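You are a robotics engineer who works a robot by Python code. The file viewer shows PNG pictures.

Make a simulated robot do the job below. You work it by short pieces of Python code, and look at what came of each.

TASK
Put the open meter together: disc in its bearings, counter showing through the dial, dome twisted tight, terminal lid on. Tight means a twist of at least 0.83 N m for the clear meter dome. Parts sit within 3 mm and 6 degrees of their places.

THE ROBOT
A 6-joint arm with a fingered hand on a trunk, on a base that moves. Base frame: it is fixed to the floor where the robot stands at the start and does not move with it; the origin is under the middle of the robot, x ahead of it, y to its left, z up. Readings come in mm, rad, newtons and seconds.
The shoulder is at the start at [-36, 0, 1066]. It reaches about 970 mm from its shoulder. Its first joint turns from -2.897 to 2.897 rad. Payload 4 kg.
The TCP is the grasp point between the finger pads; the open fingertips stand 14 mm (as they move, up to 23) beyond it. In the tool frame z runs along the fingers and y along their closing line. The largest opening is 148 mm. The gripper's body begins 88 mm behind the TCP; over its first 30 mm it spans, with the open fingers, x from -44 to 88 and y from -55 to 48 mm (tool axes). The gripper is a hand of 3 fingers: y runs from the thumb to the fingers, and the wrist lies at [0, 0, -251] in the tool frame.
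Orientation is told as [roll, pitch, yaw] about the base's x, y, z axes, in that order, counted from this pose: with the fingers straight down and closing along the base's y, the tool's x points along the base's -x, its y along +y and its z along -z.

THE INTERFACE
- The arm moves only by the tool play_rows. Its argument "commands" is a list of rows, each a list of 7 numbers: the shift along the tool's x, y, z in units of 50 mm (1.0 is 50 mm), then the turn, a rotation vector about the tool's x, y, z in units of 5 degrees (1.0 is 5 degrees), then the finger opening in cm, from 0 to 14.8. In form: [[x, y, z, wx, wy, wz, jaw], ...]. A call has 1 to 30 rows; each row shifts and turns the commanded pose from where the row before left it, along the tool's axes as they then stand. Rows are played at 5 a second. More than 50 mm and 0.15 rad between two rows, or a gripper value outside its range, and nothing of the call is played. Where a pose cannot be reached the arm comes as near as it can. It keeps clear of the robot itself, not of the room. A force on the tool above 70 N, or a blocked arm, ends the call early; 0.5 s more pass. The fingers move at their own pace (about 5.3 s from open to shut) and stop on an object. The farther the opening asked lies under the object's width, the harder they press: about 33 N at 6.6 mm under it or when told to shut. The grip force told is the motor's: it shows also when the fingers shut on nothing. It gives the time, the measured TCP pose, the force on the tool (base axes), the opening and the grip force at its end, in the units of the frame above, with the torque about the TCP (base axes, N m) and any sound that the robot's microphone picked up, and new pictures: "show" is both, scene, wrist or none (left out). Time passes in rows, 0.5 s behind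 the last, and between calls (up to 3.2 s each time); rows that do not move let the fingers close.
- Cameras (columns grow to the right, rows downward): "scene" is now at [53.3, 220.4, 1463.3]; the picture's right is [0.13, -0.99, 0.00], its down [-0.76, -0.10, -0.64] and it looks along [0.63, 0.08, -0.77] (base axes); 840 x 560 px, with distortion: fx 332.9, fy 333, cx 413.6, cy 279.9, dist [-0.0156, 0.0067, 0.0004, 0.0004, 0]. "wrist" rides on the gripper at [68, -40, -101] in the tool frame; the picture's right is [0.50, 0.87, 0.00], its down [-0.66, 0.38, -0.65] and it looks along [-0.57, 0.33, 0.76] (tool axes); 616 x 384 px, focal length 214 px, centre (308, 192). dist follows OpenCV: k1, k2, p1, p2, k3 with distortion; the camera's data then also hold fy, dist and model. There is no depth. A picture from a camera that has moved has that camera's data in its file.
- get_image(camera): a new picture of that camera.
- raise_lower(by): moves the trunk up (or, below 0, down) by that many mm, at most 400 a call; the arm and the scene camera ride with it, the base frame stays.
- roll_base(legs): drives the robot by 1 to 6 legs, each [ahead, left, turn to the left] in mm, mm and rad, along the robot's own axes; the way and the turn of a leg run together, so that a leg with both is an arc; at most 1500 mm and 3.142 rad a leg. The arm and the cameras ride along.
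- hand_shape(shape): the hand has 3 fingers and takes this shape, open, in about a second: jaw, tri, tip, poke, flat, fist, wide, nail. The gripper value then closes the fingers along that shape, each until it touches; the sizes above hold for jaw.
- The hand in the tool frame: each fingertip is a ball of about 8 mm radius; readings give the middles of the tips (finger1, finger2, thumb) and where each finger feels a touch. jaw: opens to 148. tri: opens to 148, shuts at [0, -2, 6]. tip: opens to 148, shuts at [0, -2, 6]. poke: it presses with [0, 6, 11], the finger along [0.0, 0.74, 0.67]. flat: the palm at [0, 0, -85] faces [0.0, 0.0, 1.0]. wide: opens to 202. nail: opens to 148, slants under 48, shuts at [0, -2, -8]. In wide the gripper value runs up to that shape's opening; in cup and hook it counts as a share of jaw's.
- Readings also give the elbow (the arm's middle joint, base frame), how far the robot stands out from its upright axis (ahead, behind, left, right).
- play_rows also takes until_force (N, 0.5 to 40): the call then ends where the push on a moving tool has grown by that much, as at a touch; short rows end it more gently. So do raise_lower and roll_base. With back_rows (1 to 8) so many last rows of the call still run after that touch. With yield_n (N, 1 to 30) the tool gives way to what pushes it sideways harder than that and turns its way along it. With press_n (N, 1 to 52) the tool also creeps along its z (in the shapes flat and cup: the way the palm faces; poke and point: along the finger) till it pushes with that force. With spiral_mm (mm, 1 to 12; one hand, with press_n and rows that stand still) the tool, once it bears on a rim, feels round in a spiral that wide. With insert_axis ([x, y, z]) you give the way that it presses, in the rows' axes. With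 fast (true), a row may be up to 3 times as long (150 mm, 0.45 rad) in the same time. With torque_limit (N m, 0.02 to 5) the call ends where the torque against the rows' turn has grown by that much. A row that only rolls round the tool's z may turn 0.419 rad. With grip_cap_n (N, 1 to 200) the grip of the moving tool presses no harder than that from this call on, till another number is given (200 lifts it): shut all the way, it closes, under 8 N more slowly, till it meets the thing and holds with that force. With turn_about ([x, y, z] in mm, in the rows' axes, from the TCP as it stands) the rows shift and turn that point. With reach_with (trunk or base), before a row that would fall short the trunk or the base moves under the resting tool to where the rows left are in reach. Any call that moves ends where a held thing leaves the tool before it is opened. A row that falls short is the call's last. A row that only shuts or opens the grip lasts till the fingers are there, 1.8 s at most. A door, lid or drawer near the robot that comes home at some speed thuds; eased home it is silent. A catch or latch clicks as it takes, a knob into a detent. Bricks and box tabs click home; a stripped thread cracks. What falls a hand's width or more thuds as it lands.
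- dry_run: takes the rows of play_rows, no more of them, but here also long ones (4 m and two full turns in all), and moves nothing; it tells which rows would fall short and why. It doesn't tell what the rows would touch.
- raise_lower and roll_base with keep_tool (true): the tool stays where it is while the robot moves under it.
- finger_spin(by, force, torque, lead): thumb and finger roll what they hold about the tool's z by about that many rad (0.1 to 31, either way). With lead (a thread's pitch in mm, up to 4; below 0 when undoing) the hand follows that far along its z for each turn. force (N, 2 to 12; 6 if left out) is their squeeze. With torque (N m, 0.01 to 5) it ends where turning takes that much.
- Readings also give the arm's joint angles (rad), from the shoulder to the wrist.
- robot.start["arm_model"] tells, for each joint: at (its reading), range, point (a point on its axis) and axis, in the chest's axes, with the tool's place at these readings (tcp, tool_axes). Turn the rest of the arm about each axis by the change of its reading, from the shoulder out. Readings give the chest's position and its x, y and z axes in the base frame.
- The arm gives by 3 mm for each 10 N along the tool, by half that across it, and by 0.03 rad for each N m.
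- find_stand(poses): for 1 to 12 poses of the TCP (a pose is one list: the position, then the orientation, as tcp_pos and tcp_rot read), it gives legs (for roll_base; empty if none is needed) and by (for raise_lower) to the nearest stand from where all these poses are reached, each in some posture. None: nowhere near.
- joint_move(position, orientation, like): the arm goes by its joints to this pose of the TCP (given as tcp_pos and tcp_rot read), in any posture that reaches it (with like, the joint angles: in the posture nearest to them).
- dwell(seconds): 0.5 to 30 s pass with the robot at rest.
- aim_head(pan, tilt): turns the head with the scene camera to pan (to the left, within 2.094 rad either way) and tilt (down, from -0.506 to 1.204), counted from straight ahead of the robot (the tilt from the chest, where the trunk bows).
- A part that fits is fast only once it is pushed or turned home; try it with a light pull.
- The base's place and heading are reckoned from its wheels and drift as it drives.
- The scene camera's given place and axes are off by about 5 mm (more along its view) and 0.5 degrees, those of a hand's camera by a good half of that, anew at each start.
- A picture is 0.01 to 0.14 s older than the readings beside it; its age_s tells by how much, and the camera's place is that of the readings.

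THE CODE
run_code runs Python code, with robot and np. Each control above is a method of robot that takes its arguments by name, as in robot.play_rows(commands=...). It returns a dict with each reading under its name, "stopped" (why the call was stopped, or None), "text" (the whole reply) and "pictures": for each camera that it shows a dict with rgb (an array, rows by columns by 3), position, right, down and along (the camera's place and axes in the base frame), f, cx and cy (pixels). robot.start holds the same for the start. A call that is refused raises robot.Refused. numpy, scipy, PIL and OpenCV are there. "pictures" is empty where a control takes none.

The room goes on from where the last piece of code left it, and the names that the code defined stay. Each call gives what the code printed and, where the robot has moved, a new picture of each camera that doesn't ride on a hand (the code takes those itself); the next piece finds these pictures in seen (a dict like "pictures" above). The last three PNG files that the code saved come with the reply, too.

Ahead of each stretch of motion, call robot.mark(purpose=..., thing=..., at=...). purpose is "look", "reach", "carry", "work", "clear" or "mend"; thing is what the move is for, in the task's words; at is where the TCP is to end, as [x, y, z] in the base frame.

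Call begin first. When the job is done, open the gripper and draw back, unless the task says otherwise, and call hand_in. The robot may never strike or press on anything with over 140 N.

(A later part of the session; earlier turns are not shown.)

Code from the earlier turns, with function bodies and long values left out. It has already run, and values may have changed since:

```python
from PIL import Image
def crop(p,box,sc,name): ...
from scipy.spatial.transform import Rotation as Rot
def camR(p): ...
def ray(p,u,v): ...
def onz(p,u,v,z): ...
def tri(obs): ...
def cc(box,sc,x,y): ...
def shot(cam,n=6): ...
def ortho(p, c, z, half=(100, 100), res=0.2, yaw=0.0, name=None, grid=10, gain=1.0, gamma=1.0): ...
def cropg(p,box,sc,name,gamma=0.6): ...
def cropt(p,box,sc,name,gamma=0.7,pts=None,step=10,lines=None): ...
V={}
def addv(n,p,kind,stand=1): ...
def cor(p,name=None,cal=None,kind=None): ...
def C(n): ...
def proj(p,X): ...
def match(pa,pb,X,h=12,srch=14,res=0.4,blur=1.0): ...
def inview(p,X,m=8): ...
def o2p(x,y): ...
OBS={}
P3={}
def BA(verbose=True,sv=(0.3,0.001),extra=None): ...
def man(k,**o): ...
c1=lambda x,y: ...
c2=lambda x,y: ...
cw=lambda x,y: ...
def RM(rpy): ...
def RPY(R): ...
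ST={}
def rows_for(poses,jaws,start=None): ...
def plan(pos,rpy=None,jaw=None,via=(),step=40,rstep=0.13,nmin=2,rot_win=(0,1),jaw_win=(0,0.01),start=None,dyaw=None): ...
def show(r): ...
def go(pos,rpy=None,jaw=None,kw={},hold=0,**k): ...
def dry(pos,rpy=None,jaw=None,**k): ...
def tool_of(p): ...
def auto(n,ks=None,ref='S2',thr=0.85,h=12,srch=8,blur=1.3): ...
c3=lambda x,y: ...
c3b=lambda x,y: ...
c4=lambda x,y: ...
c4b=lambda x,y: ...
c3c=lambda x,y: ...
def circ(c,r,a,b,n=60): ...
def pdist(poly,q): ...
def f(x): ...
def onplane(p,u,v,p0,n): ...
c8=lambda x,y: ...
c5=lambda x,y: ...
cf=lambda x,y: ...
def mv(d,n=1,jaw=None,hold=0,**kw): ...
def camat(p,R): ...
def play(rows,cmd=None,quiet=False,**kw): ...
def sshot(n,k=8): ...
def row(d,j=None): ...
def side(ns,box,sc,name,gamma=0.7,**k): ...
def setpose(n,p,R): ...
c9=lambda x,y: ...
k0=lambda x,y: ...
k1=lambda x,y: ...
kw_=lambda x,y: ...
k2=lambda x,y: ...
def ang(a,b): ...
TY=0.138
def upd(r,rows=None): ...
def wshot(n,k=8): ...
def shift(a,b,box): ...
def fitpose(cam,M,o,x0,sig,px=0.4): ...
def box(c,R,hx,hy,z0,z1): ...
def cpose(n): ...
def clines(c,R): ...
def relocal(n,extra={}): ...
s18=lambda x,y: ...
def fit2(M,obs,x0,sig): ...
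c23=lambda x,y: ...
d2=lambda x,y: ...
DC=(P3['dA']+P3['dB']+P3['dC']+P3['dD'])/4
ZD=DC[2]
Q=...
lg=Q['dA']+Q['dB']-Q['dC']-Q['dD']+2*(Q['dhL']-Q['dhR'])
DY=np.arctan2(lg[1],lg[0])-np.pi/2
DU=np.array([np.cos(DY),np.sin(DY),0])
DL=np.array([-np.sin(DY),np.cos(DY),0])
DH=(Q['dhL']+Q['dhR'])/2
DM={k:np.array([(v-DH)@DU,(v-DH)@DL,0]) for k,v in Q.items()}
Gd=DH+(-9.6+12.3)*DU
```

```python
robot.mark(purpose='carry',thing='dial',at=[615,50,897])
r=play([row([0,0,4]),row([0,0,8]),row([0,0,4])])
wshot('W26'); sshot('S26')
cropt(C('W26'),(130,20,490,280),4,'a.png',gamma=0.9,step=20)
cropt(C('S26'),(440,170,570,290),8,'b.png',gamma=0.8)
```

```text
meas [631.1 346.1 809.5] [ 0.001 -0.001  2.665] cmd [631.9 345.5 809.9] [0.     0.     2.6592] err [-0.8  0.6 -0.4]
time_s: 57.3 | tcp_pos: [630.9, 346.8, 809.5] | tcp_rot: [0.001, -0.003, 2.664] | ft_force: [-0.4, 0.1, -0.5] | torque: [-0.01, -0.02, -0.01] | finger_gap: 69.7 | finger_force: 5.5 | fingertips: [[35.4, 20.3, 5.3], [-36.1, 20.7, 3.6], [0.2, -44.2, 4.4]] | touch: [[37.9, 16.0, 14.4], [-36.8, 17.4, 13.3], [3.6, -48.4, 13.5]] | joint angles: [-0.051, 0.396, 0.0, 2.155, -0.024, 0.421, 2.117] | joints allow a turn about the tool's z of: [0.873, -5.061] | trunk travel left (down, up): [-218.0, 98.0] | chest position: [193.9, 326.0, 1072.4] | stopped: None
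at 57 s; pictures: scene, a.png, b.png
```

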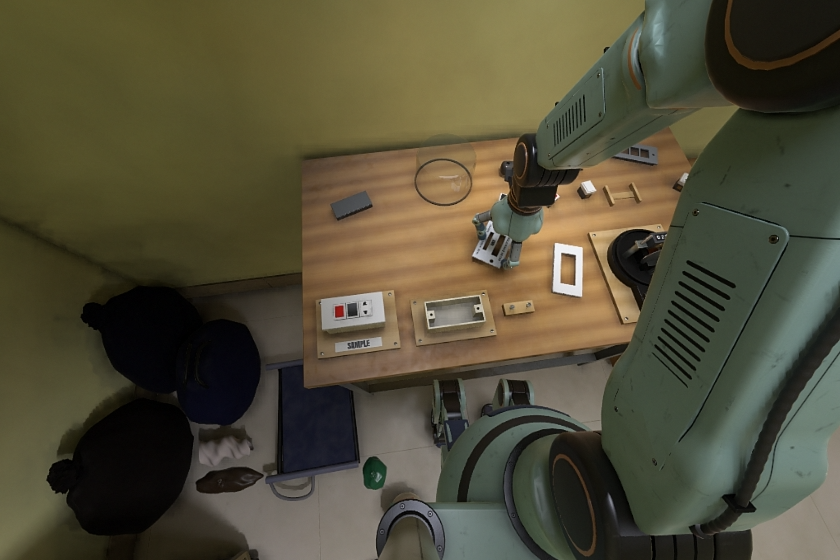

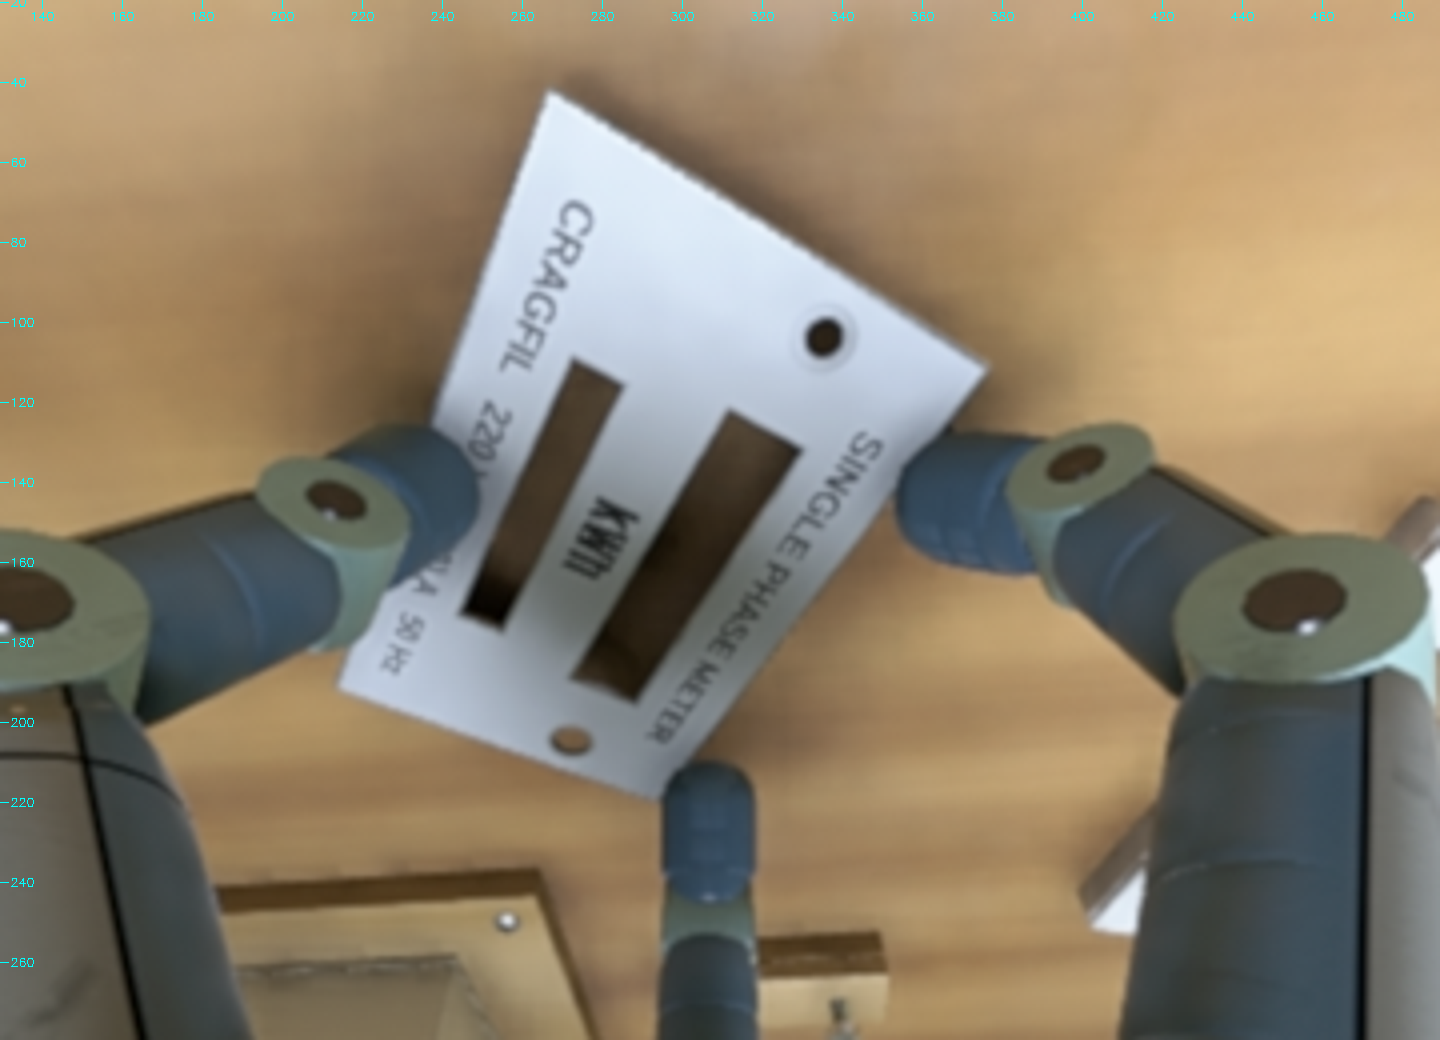

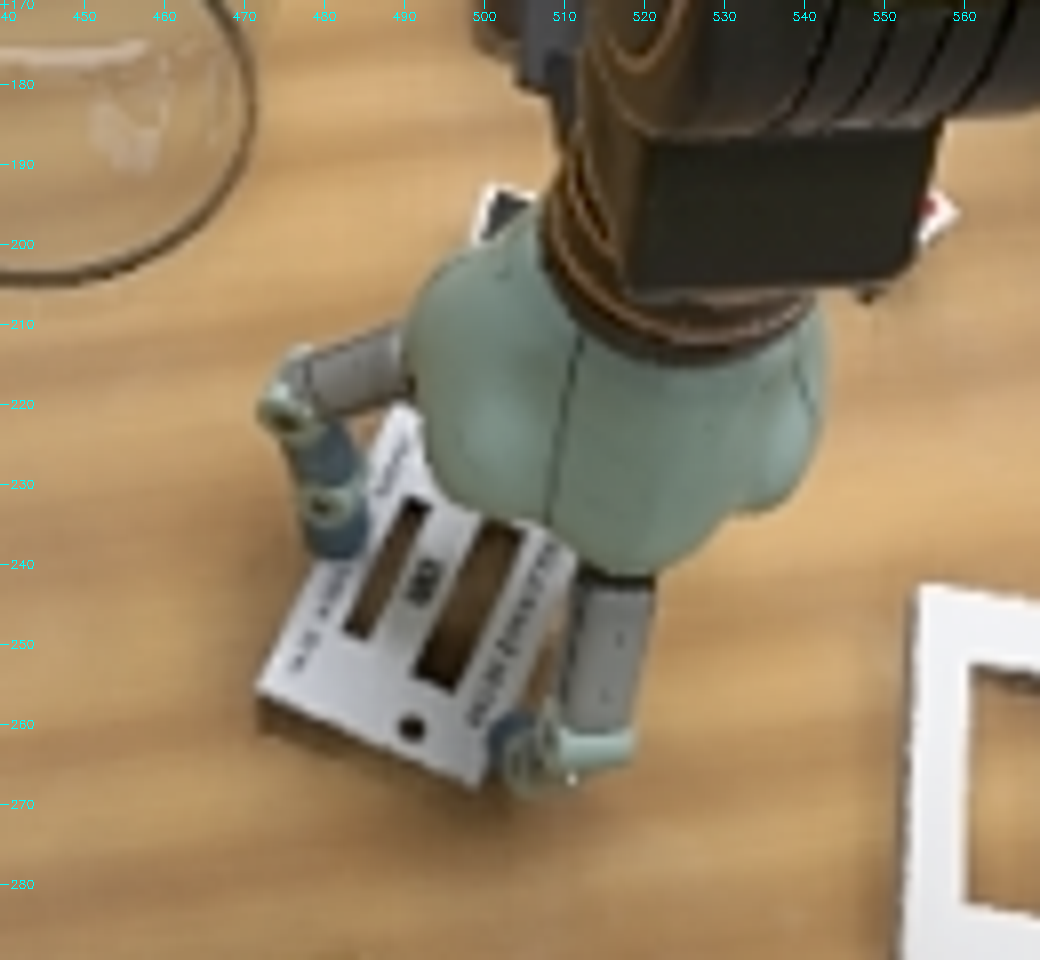

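```python
o26={k:c23(*a) for k,a in dict(dA=(549,87),dB=(991,367),dD=(335,685),dhL=(824,338),dhR=(572,741),wA=(728,407),wB=(804,449),wC=(635,705),wD=(568,679),sA=(573,355),sB=(627,383),sC=(502,633),sD=(458,614)).items()}
x26=fitpose(C('W26'),DM,o26,[*DH[:2],797,0,0,DY],[5,5,3,.05,.05,.1])
p_,R_=tool_of(V['W26']); din=R_.T@(x26[:3]-p_); Rdin=R_.T@Rot.from_euler('xyz',x26[3:]).as_matrix(); print(din)
PM=(P3['pinL']+P3['pinR']+P3['shL']+P3['shR'])/4; PM[2]=893
Rt=Rot.from_euler('z',TY).as_matrix()@Rdin.T; Td=PM-Rt@din; print(RPY(Rt),Td)
rpyD=RPY(Rt)*[0.7,0.7,1]-[0,0,0.003]
go(Td+[0,0,11],rpyD,6.4,via=[[630,325,880],[624,200,935],[617,80,932]],step=24,rstep=0.11,rot_win=(0.06,0.95),dyaw=(rpyD[2]-RPY(ST['R'])[2])%(2*np.pi))
wshot('W27'); sshot('S27')
cropt(C('W27'),(130,20,490,280),4,'a.png',gamma=0.9,step=20,pts=[P3[k] for k in('pinL','pinR','tA2','tB2','tA3','tB3','tB4','mBL')])
cropt(C('S27'),(610,190,720,280),11,'b.png',gamma=0.8)
```

```text
[635.14 350.38 797.15] [-0.0074 -0.0106 -2.0339] res [ 0.1 -0.5 -0.2  0.5  0.4  0.6 -0.3  0.1 -0.6 -0.1 -0.3  0.1  0.2 -0.   0.4 -0.1  0.4 -0.3  0.1 -0.1 -0.1  0.1  0.1  0.1 -0.1 -0.1]
[ 0.95524788 -5.75916946 12.65178634]
[-0.00968756  0.00624323 -1.44626855] [616.01194835  49.06923931 905.58919197]
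25 rows
meas [615.6  49.7 916.3] [-0.0112  0.0032 -1.4478] cmd [616.   49.1 916.6] [-0.0068  0.0044 -1.4493] err [-0.4  0.6 -0.3]
time_s: 62.6 | tcp_pos: [615.5, 50.2, 916.0] | tcp_rot: [-0.011, 0.002, -1.448] | ft_force: [0.2, -0.2, -0.3] | torque: [0.0, 0.01, 0.02] | finger_gap: 69.7 | finger_force: 4.7 | fingertips: [[35.4, 20.3, 5.3], [-36.1, 20.7, 3.6], [0.2, -44.2, 4.4]] | touch: [[37.0, 16.2, 14.5], [-37.0, 16.1, 13.0], [3.1, -48.4, 13.4]] | joint angles: [0.639, 0.346, 0.0, 1.852, 0.134, 0.82, -0.848] | joints allow a turn about the tool's z of: [3.84, -2.094] | trunk travel left (down, up): [-218.0, 98.0] | chest position: [193.9, 326.0, 1072.4] | stopped: None
at 63 s; pictures: scene, a.png, b.png
```

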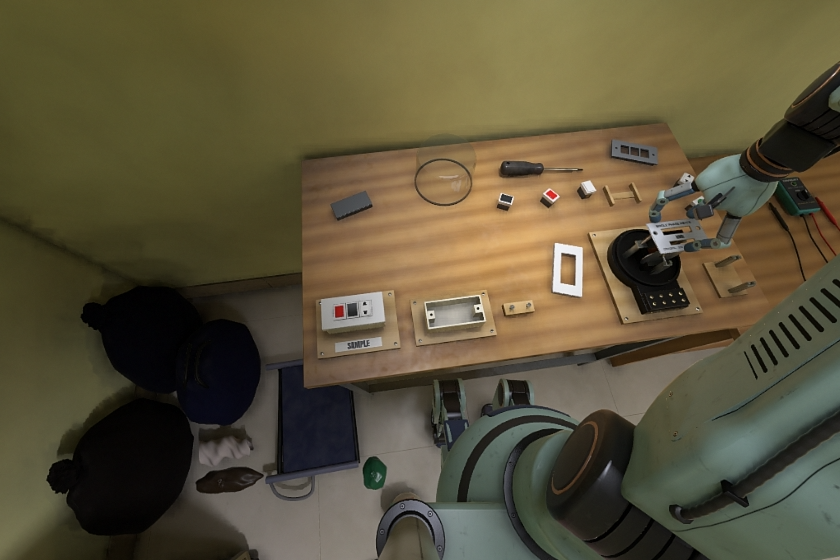

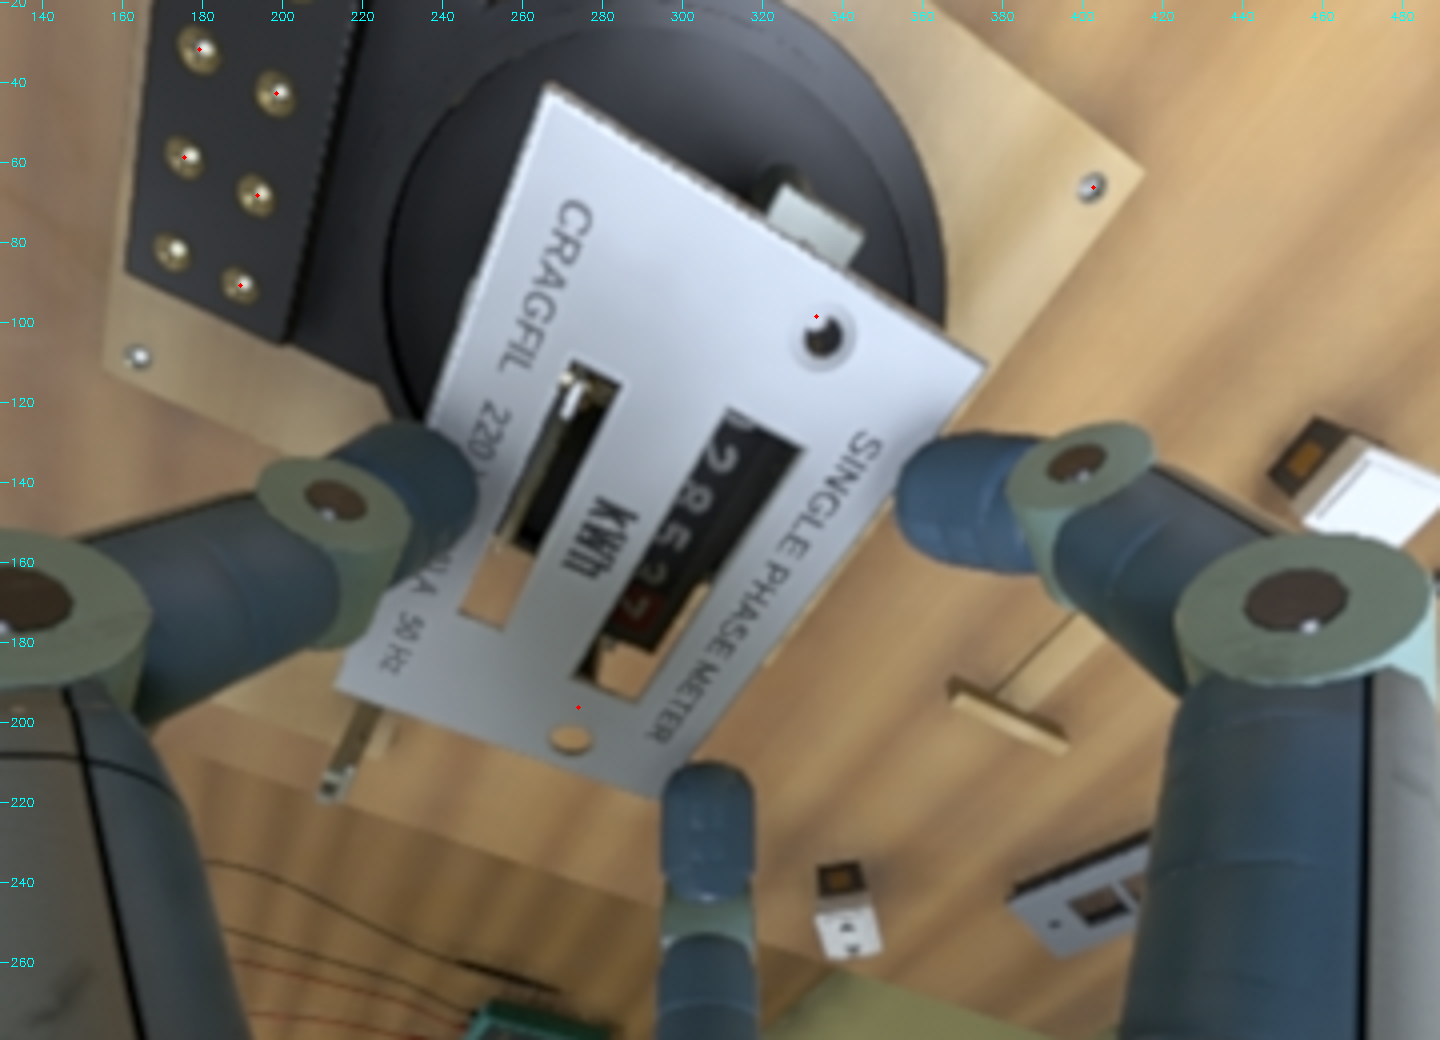

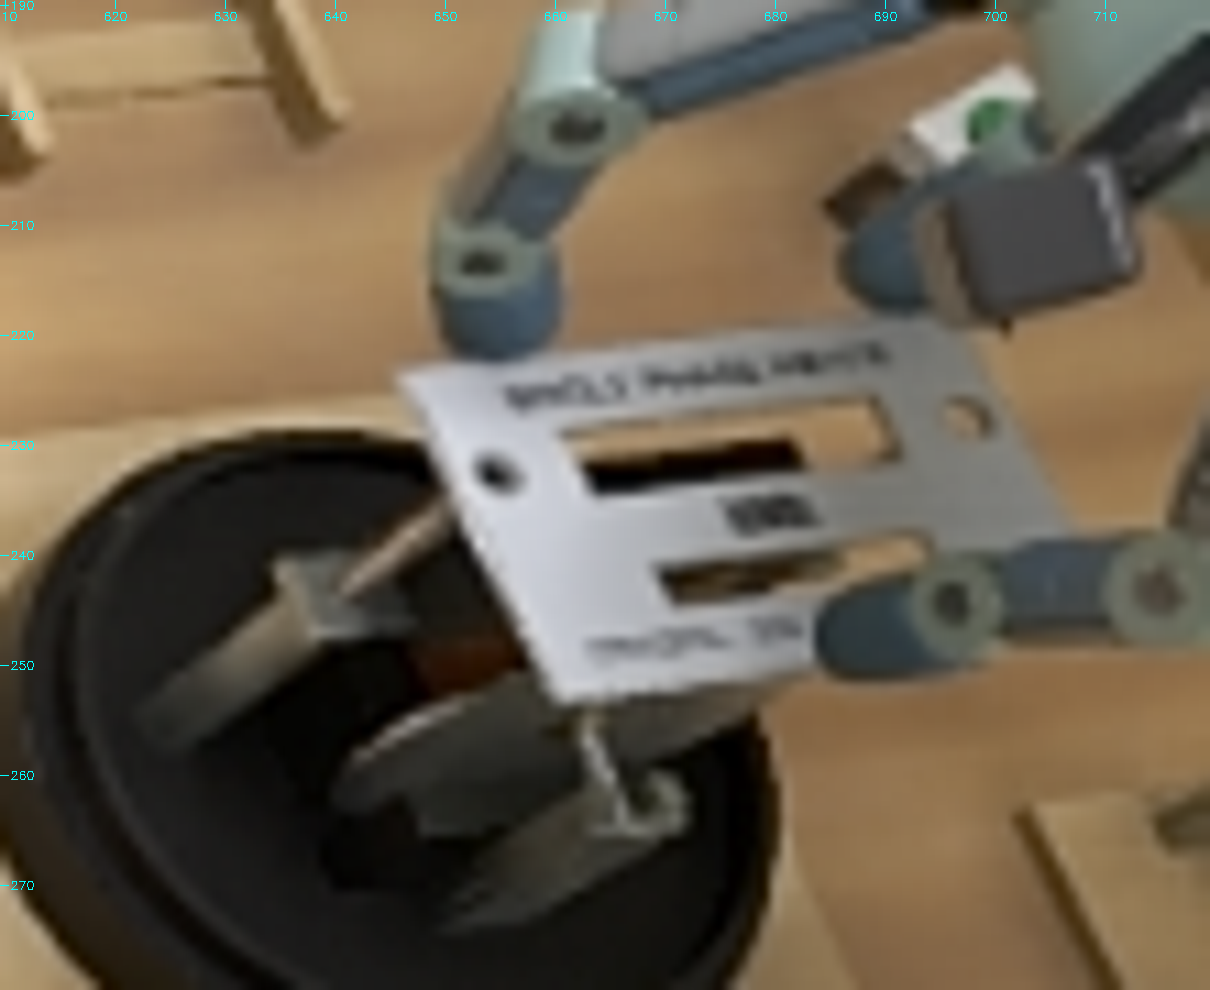

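```python
for k,a in dict(tA2=(198,50),tB2=(275,94),tA3=(183,158),tB3=(255,196),tA4=(171,253),tB4=(239,286),mBL=(1092,187),bdBL=(1146,171),mFR=(138,357),tcBR=(280,346),tcFR=(124,271)).items(): OBS[k]['W27']=np.array(c23(*a))
relocal('W27')
o27=dict(o26); o27.update(dhL=c23(823,337),dhR=c23(571,740))
x27=fit2(DM,[('W27',o27,0.35),('S27',dict(dhL=s18(499,474),dhR=s18(968,418),dB=s18(397,374),dA=s18(560,702),wB=s18(556,430),wC=s18(878,396),wA=s18(592,497),wD=s18(902,460)),0.4)],[610,50,904,0,0,TY],[3,3,3,.03,.03,.03])
R27=Rot.from_euler('xyz',x27[3:]).as_matrix()
for k in'LR': print(k,(x27[:3]+R27@DM['dh'+k]).round(2),P3['pin'+k].round(2),P3['sh'+k].round(2))
for bx in((268,150,290,162),(270,66,284,100),(338,126,352,140)):
    print(shift('W26','W27',bx))
```

```text
W27 [ 0.1454  0.1893 -0.0761  0.0005 -0.0005 -0.0006] {'mBL': [-0.0, 0.0], 'mFR': [-0.0, 0.0], 'tA2': [-0.3, -0.0], 'tA3': [-0.1, -0.1], 'tB2': [-0.2, -0.1], 'tB3': [0.1, 0.1], 'tB4': [-0.1, 0.1], 'tA4': [0.0, -0.2], 'bdBL': [0.2, 0.4], 'tcBR': [0.1, -0.6], 'tcFR': [0.6, 0.3]}
[609.77  50.17 903.59] [-0.002   0.005   0.1357] sd [0.067 0.097 0.194 0.004 0.007 0.002] res [ 0.1 -1.5 -0.8  1.2  0.9  1.9 -0.1  0.8 -1.   0.1 -0.9  0.1  0.4 -0.3  1.  -0.7  0.9 -1.   0.3 -0.3 -0.4  0.3  0.3  0.1 -0.5 -0.2 -0.6  0.2  0.1  0.3  0.9
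 -1.2 -1.4 -0.1  1.   0.6 -1.7 -0.5  0.1  0.3  0.9 -0.1]
L [604.26  91.52 903.5 ] [604.47  90.81 892.45] [604.11  90.98 858.63]
R [615.28   8.81 903.67] [615.97   7.86 893.33] [615.64   7.81 857.71]
(array([-0.27, -0.  ]), 0.99)
(array([-0.24, -0.16]), 0.95)
(array([-0.09, -0.23]), 0.99)
at 63 s; pictures: none, as the robot has not moved
```

```python
play([row([0.1,-0.4,-2.5]),row([0.1,-0.4,-3.5]),row([0,0,-3]),row([0,0,-2]),row([0,0,-2]),row([0,0,-2])],until_force=2.0)
wshot('W28'); sshot('S28')
cropt(C('W28'),(200,30,420,230),6,'a.png',gamma=0.9)
cropt(C('S28'),(610,190,720,280),11,'b.png',gamma=0.8)
```

```text
meas [616.2  48.3 902.2] [-0.0113  0.0027 -1.4476] cmd [615.8  48.9 901.3] [-0.0068  0.0044 -1.4493] err [ 0.4 -0.6  0.9]
time_s: 64.3 | tcp_pos: [615.8, 49.3, 902.6] | tcp_rot: [-0.011, 0.002, -1.448] | ft_force: [0.9, -0.4, -0.3] | torque: [0.01, -0.01, -0.01] | finger_gap: 69.7 | finger_force: 5.1 | fingertips: [[35.4, 20.3, 5.3], [-36.1, 20.7, 3.6], [0.2, -44.2, 4.4]] | touch: [[37.4, 16.0, 14.0], [-37.0, 17.0, 12.8], [3.4, -47.7, 13.7]] | joint angles: [0.635, 0.372, 0.0, 1.861, 0.138, 0.785, -0.85] | joints allow a turn about the tool's z of: [3.84, -2.094] | trunk travel left (down, up): [-218.0, 98.0] | chest position: [193.9, 326.0, 1072.4] | stopped: None
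at 64 s; pictures: scene, a.png, b.png
```

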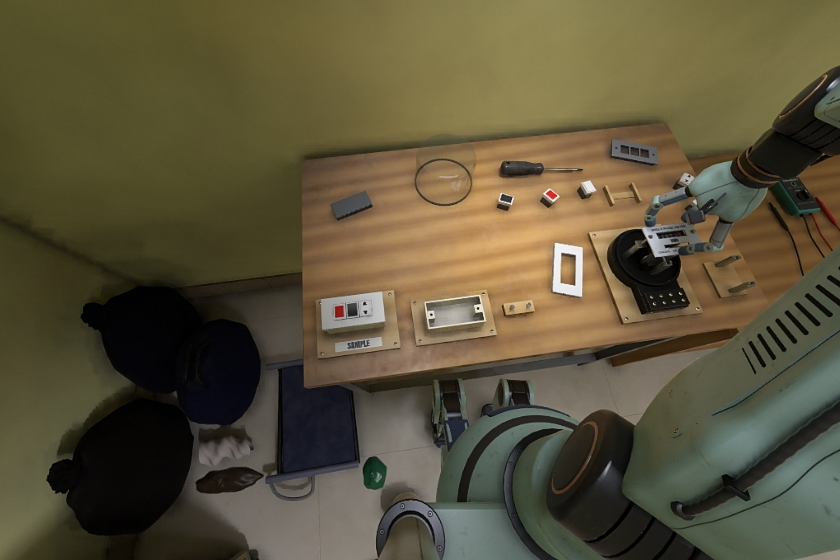

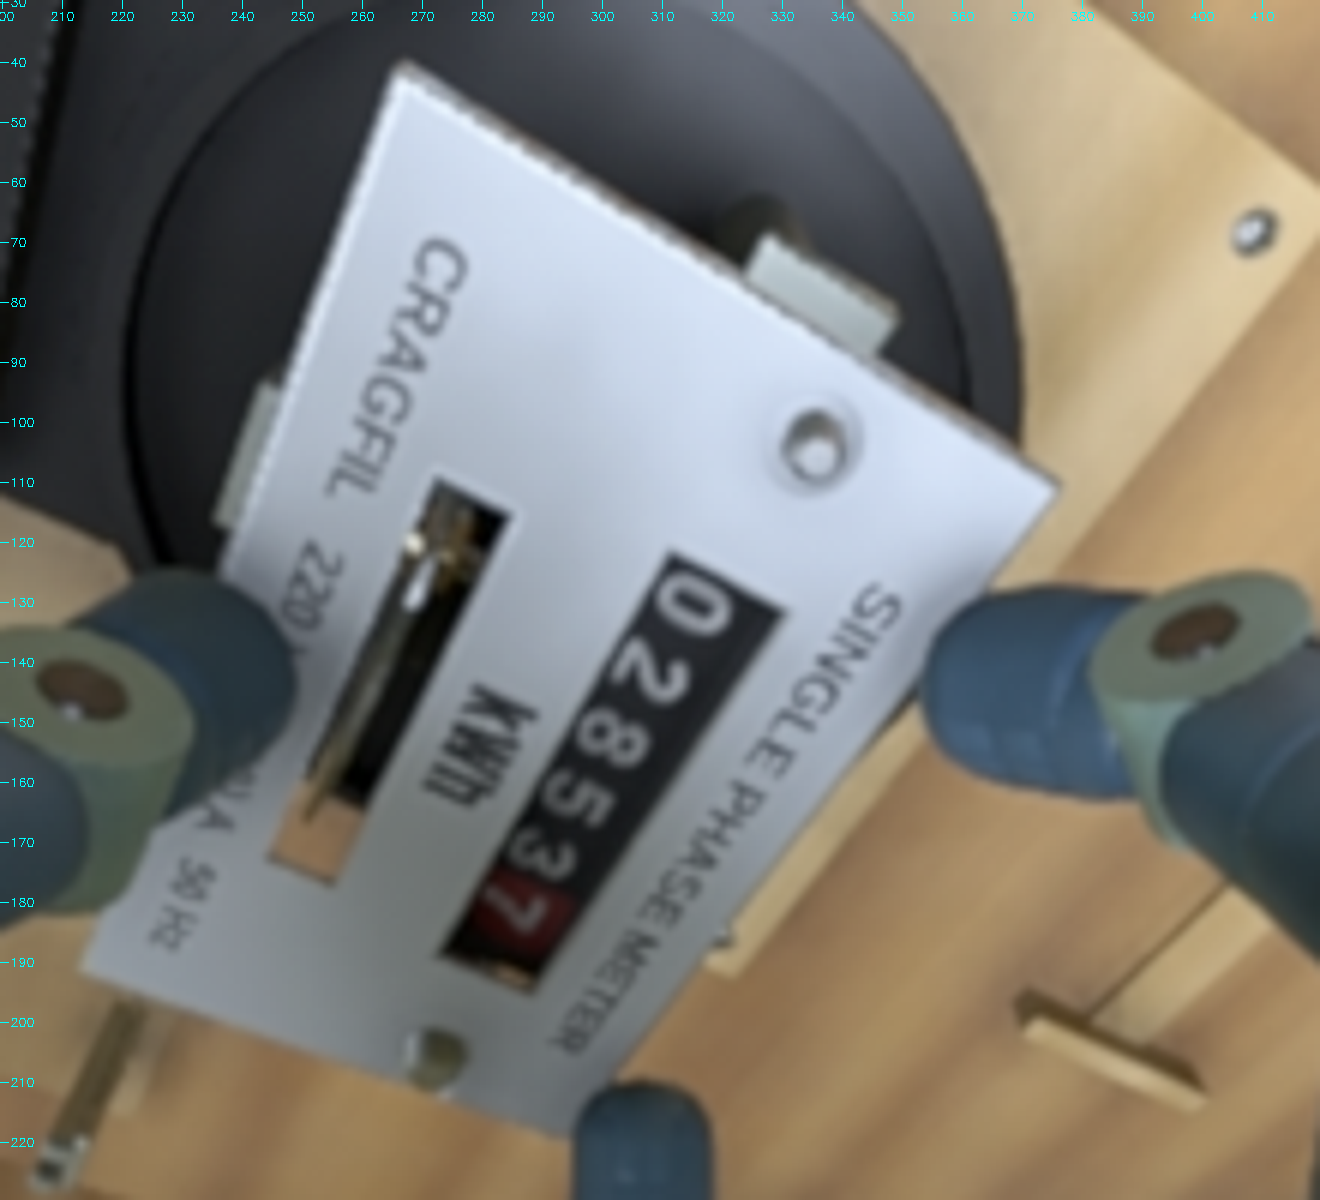

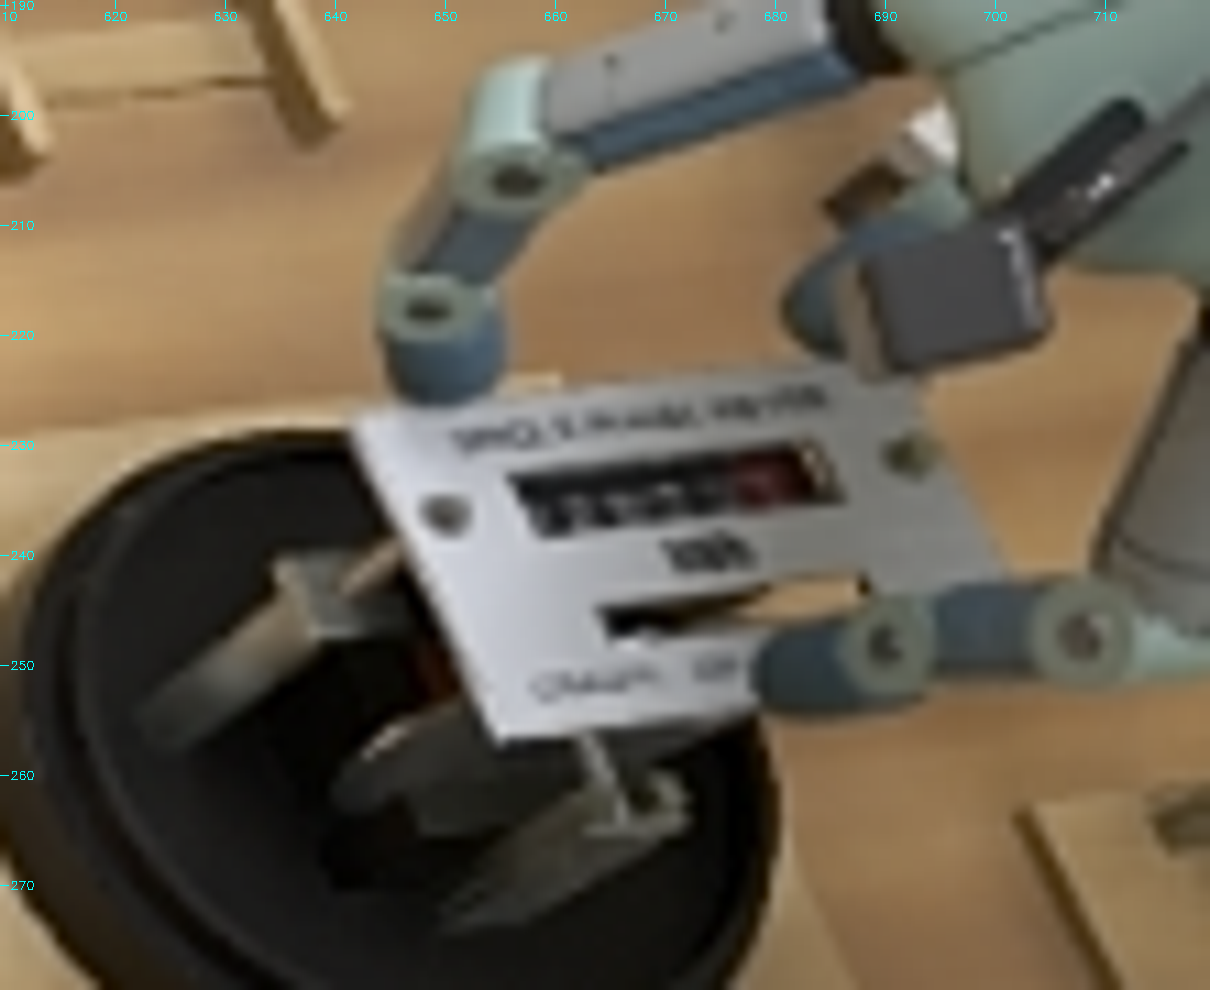

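```python
play([row([0,0,-1.2])]*2+[row([0,0,-0.8])]*5,until_force=2.0)
wshot('W29'); sshot('S29')
cropt(C('W29'),(200,30,420,230),6,'a.png',gamma=0.9)
for bx in((268,150,290,162),(270,66,284,100),(338,126,352,140)):
    print(shift('W28','W29',bx))
```

```text
meas [617.1  49.4 898.9] [-0.011   0.0022 -1.4483] cmd [616.   48.6 895.4] [-0.0068  0.0044 -1.4493] err [1.1 0.8 3.5]
time_s: 65.9 | tcp_pos: [617.3, 50.0, 898.4] | tcp_rot: [-0.011, 0.002, -1.448] | ft_force: [-0.2, -0.1, -0.1] | torque: [0.0, -0.01, 0.03] | finger_gap: 69.6 | finger_force: 5.0 | fingertips: [[35.3, 19.5, 4.6], [-34.7, 20.1, 3.3], [0.2, -44.2, 4.4]] | touch: [[37.7, 14.8, 13.9], [-35.9, 16.0, 13.2], [3.5, -49.2, 13.1]] | joint angles: [0.634, 0.377, 0.0, 1.861, 0.138, 0.78, -0.85] | joints allow a turn about the tool's z of: [3.84, -2.094] | trunk travel left (down, up): [-218.0, 98.0] | chest position: [193.9, 326.0, 1072.4] | stopped in row 5: the force on the tool changed by as much as was asked; the commanded pose now lies on the row's line, as far along as the tool got | stopped: stopped in row 5: the force on the tool changed by as much as was asked; the commanded pose now lies on the row's line, as far along as the tool got
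(array([-0.89, -0.63]), 0.99)
(array([-1.02, -1.28]), 0.99)
(array([-0.65, -0.95]), 0.98)
at 66 s; pictures: scene, a.png
```

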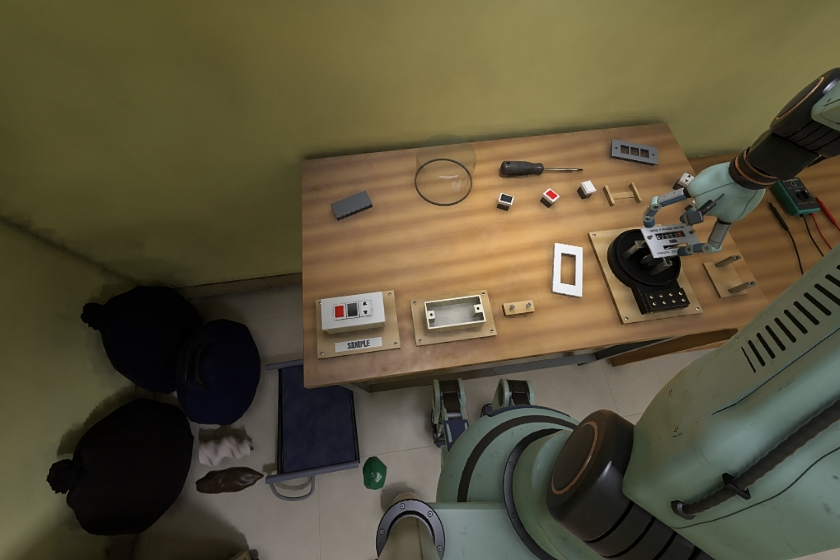

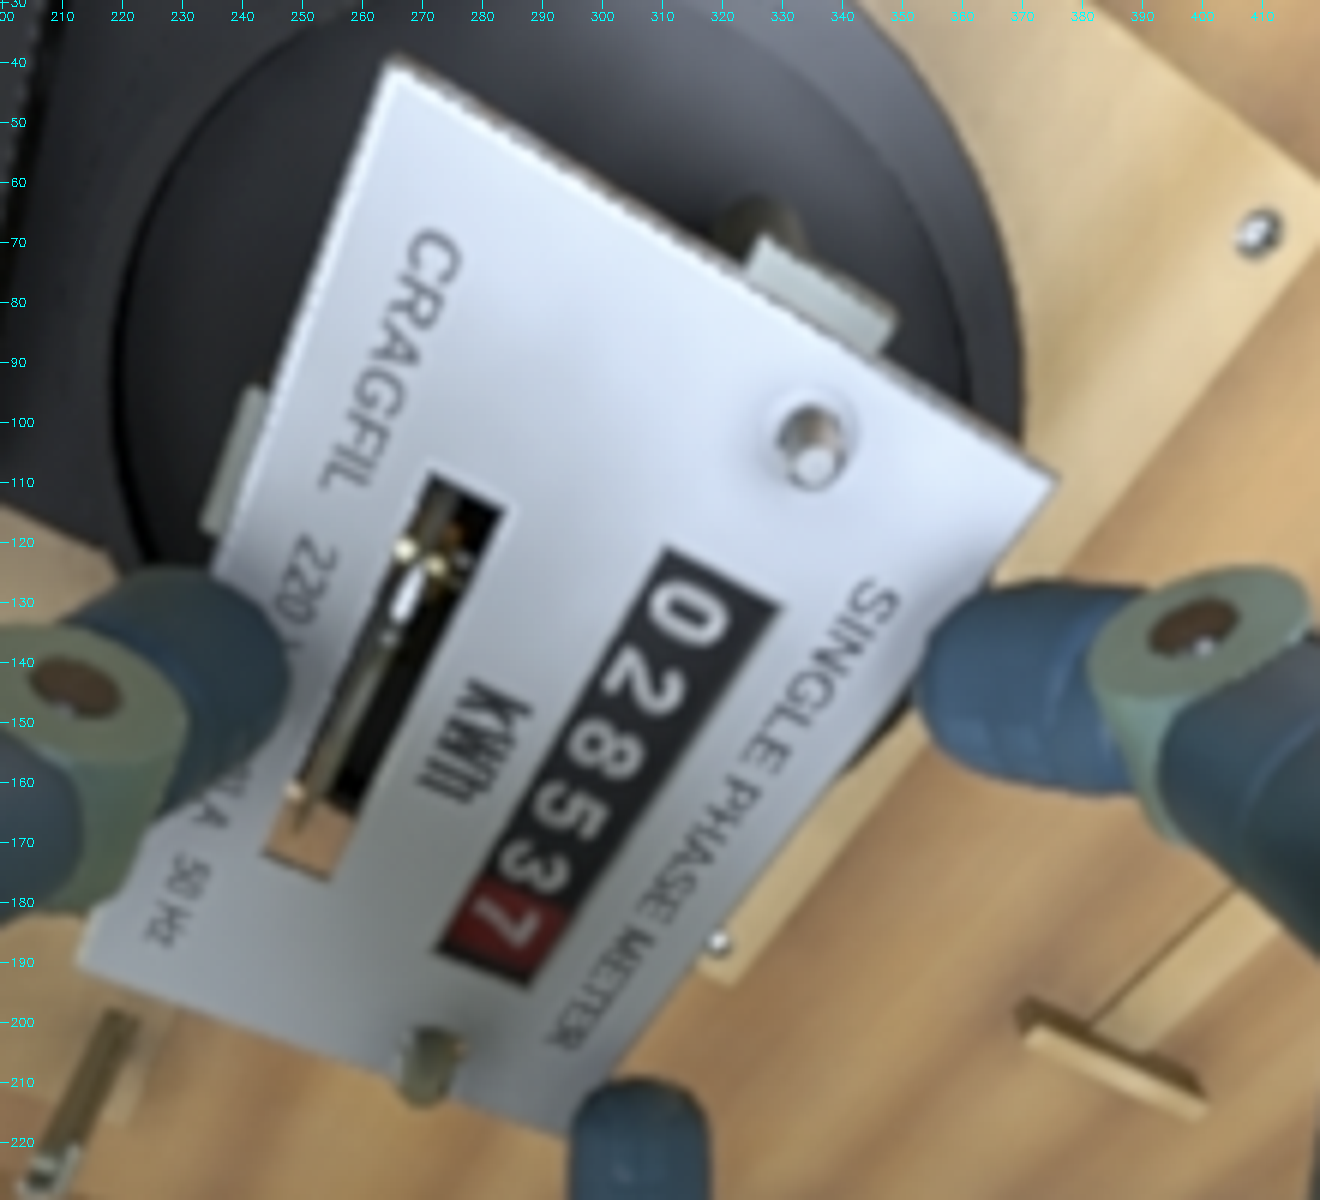

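```python
robot.mark(purpose='clear',thing='dial',at=[617,52,930])
play([row([0,0,0],8.0),row([0,0,0],9.8),row([0,0,0],9.8),row([0,0,5],10.4),row([0,1,11],11),row([0,1,10],11.6),row([0,1,5],12)])
wshot('W30'); sshot('S30')
cropt(C('W30'),(170,10,440,230),5,'a.png',gamma=0.8)
cropt(C('S30'),(600,200,720,320),9,'b.png',gamma=0.7)
```

```text
meas [615.5  50.5 929.8] [-0.0108  0.0027 -1.4481] cmd [617.1  52.4 929.9] [-0.0068  0.0044 -1.4493] err [-1.6 -1.9 -0.1]
time_s: 68.6 | tcp_pos: [615.0, 50.9, 930.2] | tcp_rot: [-0.011, 0.002, -1.448] | ft_force: [-0.2, 0.0, 1.0] | torque: [0.02, 0.0, 0.03] | finger_gap: 119.3 | finger_force: 0.1 | fingertips: [[59.5, 33.8, 5.6], [-59.3, 34.2, 5.7], [-0.4, -68.2, 6.1]] | joint angles: [0.639, 0.323, 0.0, 1.843, 0.129, 0.852, -0.843] | joints allow a turn about the tool's z of: [3.84, -2.094] | trunk travel left (down, up): [-218.0, 98.0] | chest position: [193.9, 326.0, 1072.4] | stopped: None
at 69 s; pictures: scene, a.png, b.png
```

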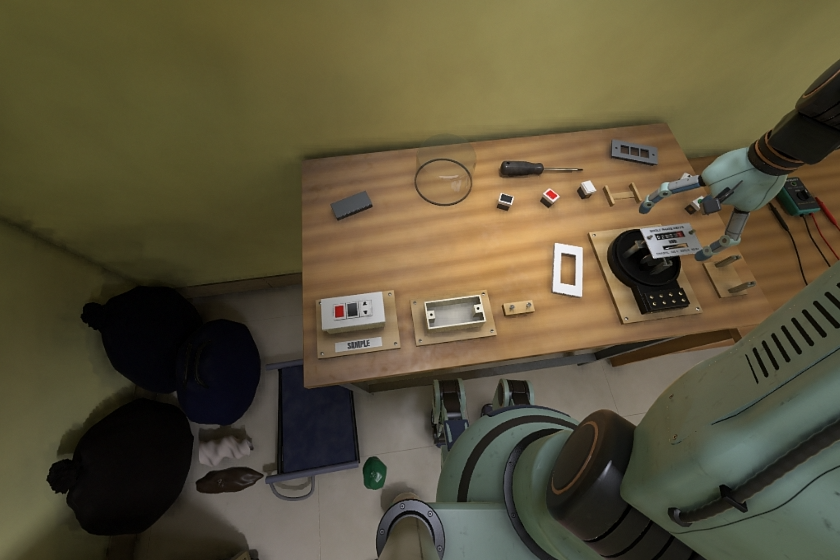

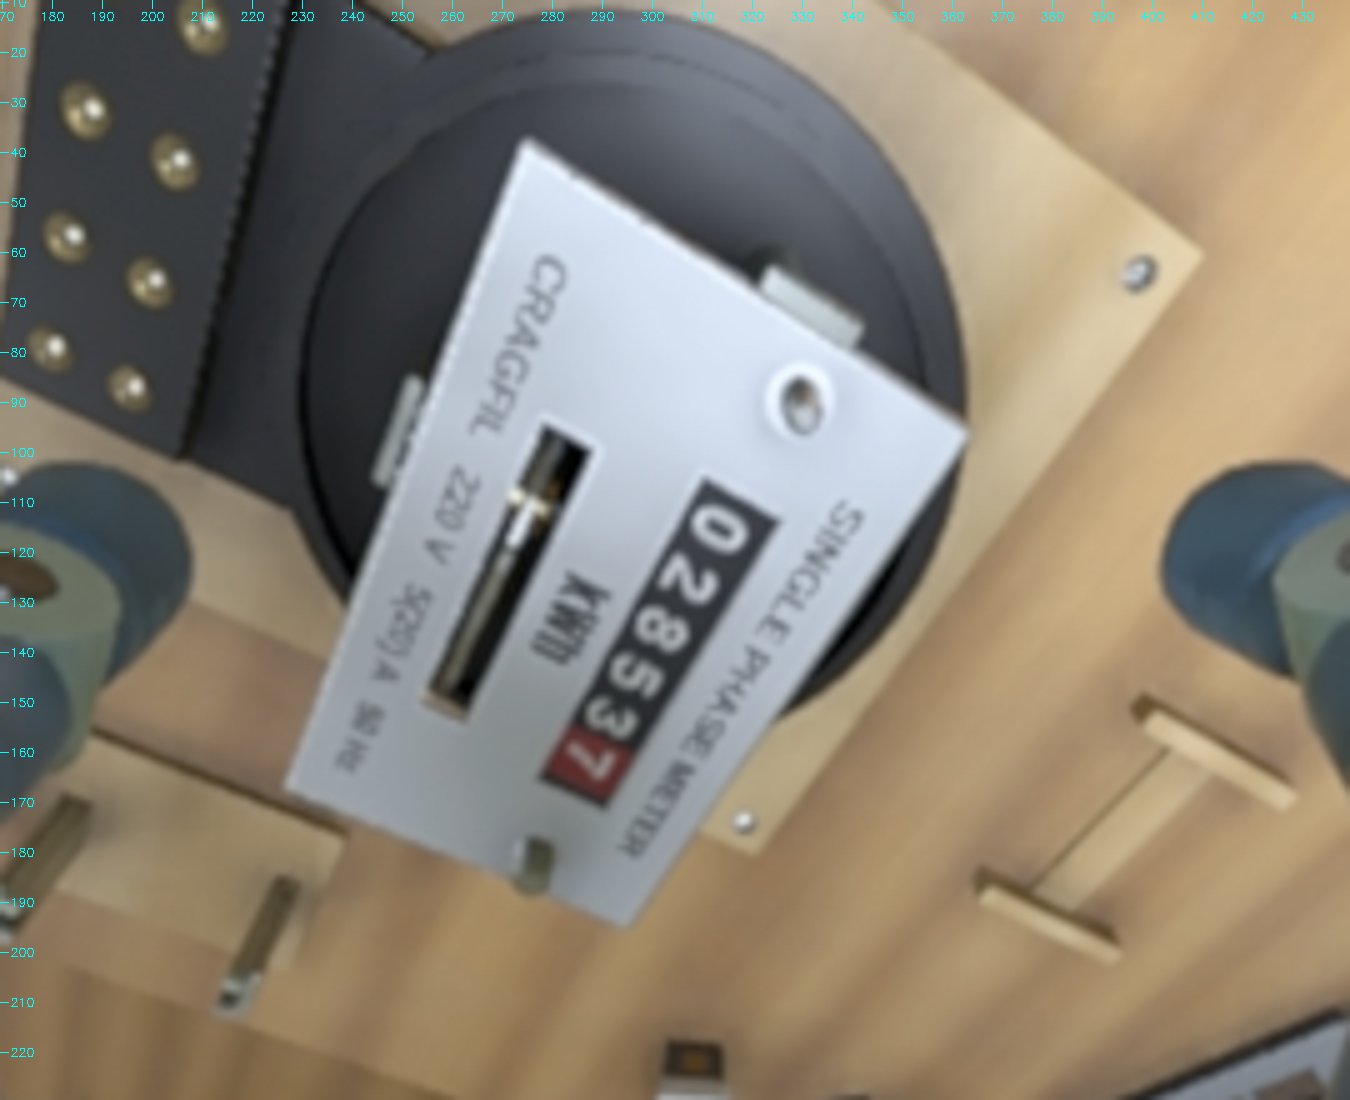

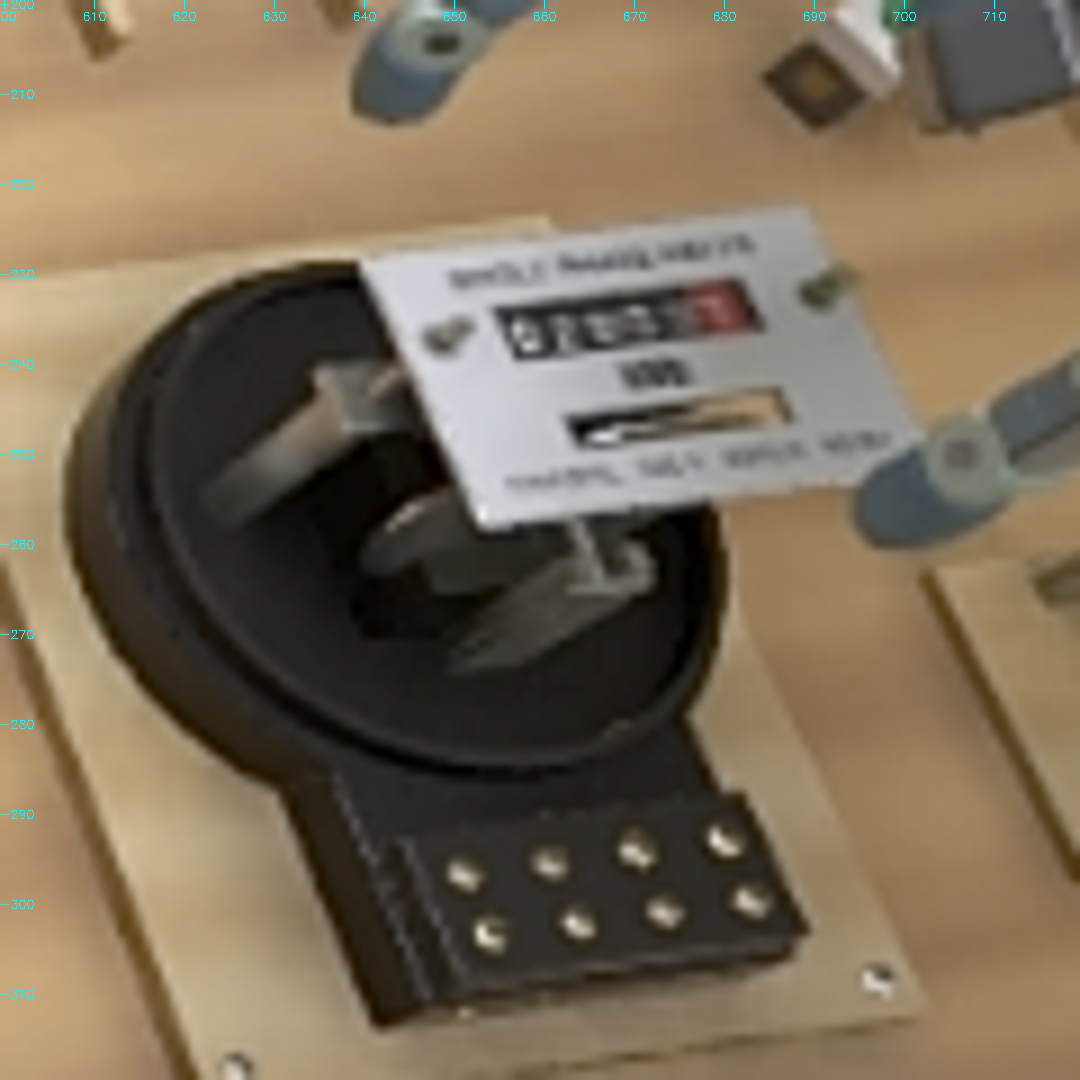

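```python
c30=lambda x,y:cc((170,10),5,x,y); s30=lambda x,y:cc((600,200),9,x,y)
for k,a in dict(tB1=(203,27),tA2=(86,111),tB2=(175,162),tA3=(67,238),tB3=(150,284),tA4=(50,350),tB4=(129,389),mBL=(1139,273),bdBL=(1205,254),mBR=(744,822),bdBR=(757,857),tcBR=(176,463)).items(): OBS[k]['W30']=np.array(c30(*a))
relocal('W30')
x30=fit2(DM,[('W30',{k:c30(*a) for k,a in dict(dA=(523,136),dB=(972,434),dC=(627,932),dD=(282,785),wA=(704,474),wB=(782,519),wC=(606,810),wD=(538,778),sA=(545,423),sB=(596,451),sC=(464,722)).items()},0.35),('S30',dict(dB=s30(357,260),dA=s30(483,530),dC=s30(803,205),wB=s30(493,308),wD=s30(768,328)),0.4)],[610,50,885,0,0,TY],[3,3,3,.1,.1,.03])
cropt(C('W13'),(235,30,385,180),8,'a.png',gamma=0.45)
cropt(C('W3'),(205,65,345,195),8,'b.png',gamma=0.45)
ims=[]
for n,bx in(('S0',(330,175,405,250)),('S2',(408,130,483,210)),('W2',(250,145,330,230))):
    cropt(C(n),bx,8,'/tmp/t.bmp',gamma=1); im=np.array(Image.open('/tmp/t.bmp')).astype(float); im=np.clip((im-im.mean((0,1)))*2+128,0,255).astype(np.uint8); ims.append(np.pad(im,((0,680-im.shape[0]),(0,0),(0,0))))
Image.fromarray(np.hstack(ims)).save('c.png')
```

```text
W30 [-0.4684 -0.5938  0.0869 -0.0003  0.0005 -0.0011] {'mBL': [0.2, 0.1], 'mBR': [0.0, -0.2], 'tA2': [-0.2, 0.1], 'tA3': [-0.2, 0.1], 'tB1': [-0.2, -0.4], 'tB2': [-0.1, 0.2], 'tB3': [0.1, 0.0], 'bdBR': [-0.4, -0.1], 'tB4': [0.1, 0.4], 'tA4': [0.1, 0.1], 'bdBL': [-0.0, 0.5], 'tcBR': [0.3, -0.7]}
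[609.86  49.49 885.35] [ 0.0031 -0.0029  0.1351] sd [0.086 0.124 0.288 0.005 0.008 0.002] res [ 0.9  1.6 -0.1 -0.4 -0.3 -1.1  2.   1.7 -1.5  0.   0.2  0.4 -0.1 -0.6 -2.  -0.2 -0.4 -3.5  1.3 -1.6  0.2  2.2  2.7 -1.1  0.4 -1.8  0.9 -0.1 -0.2 -0.1 -0.5
  0.7]
at 69 s; pictures: a.png, b.png, c.png
```

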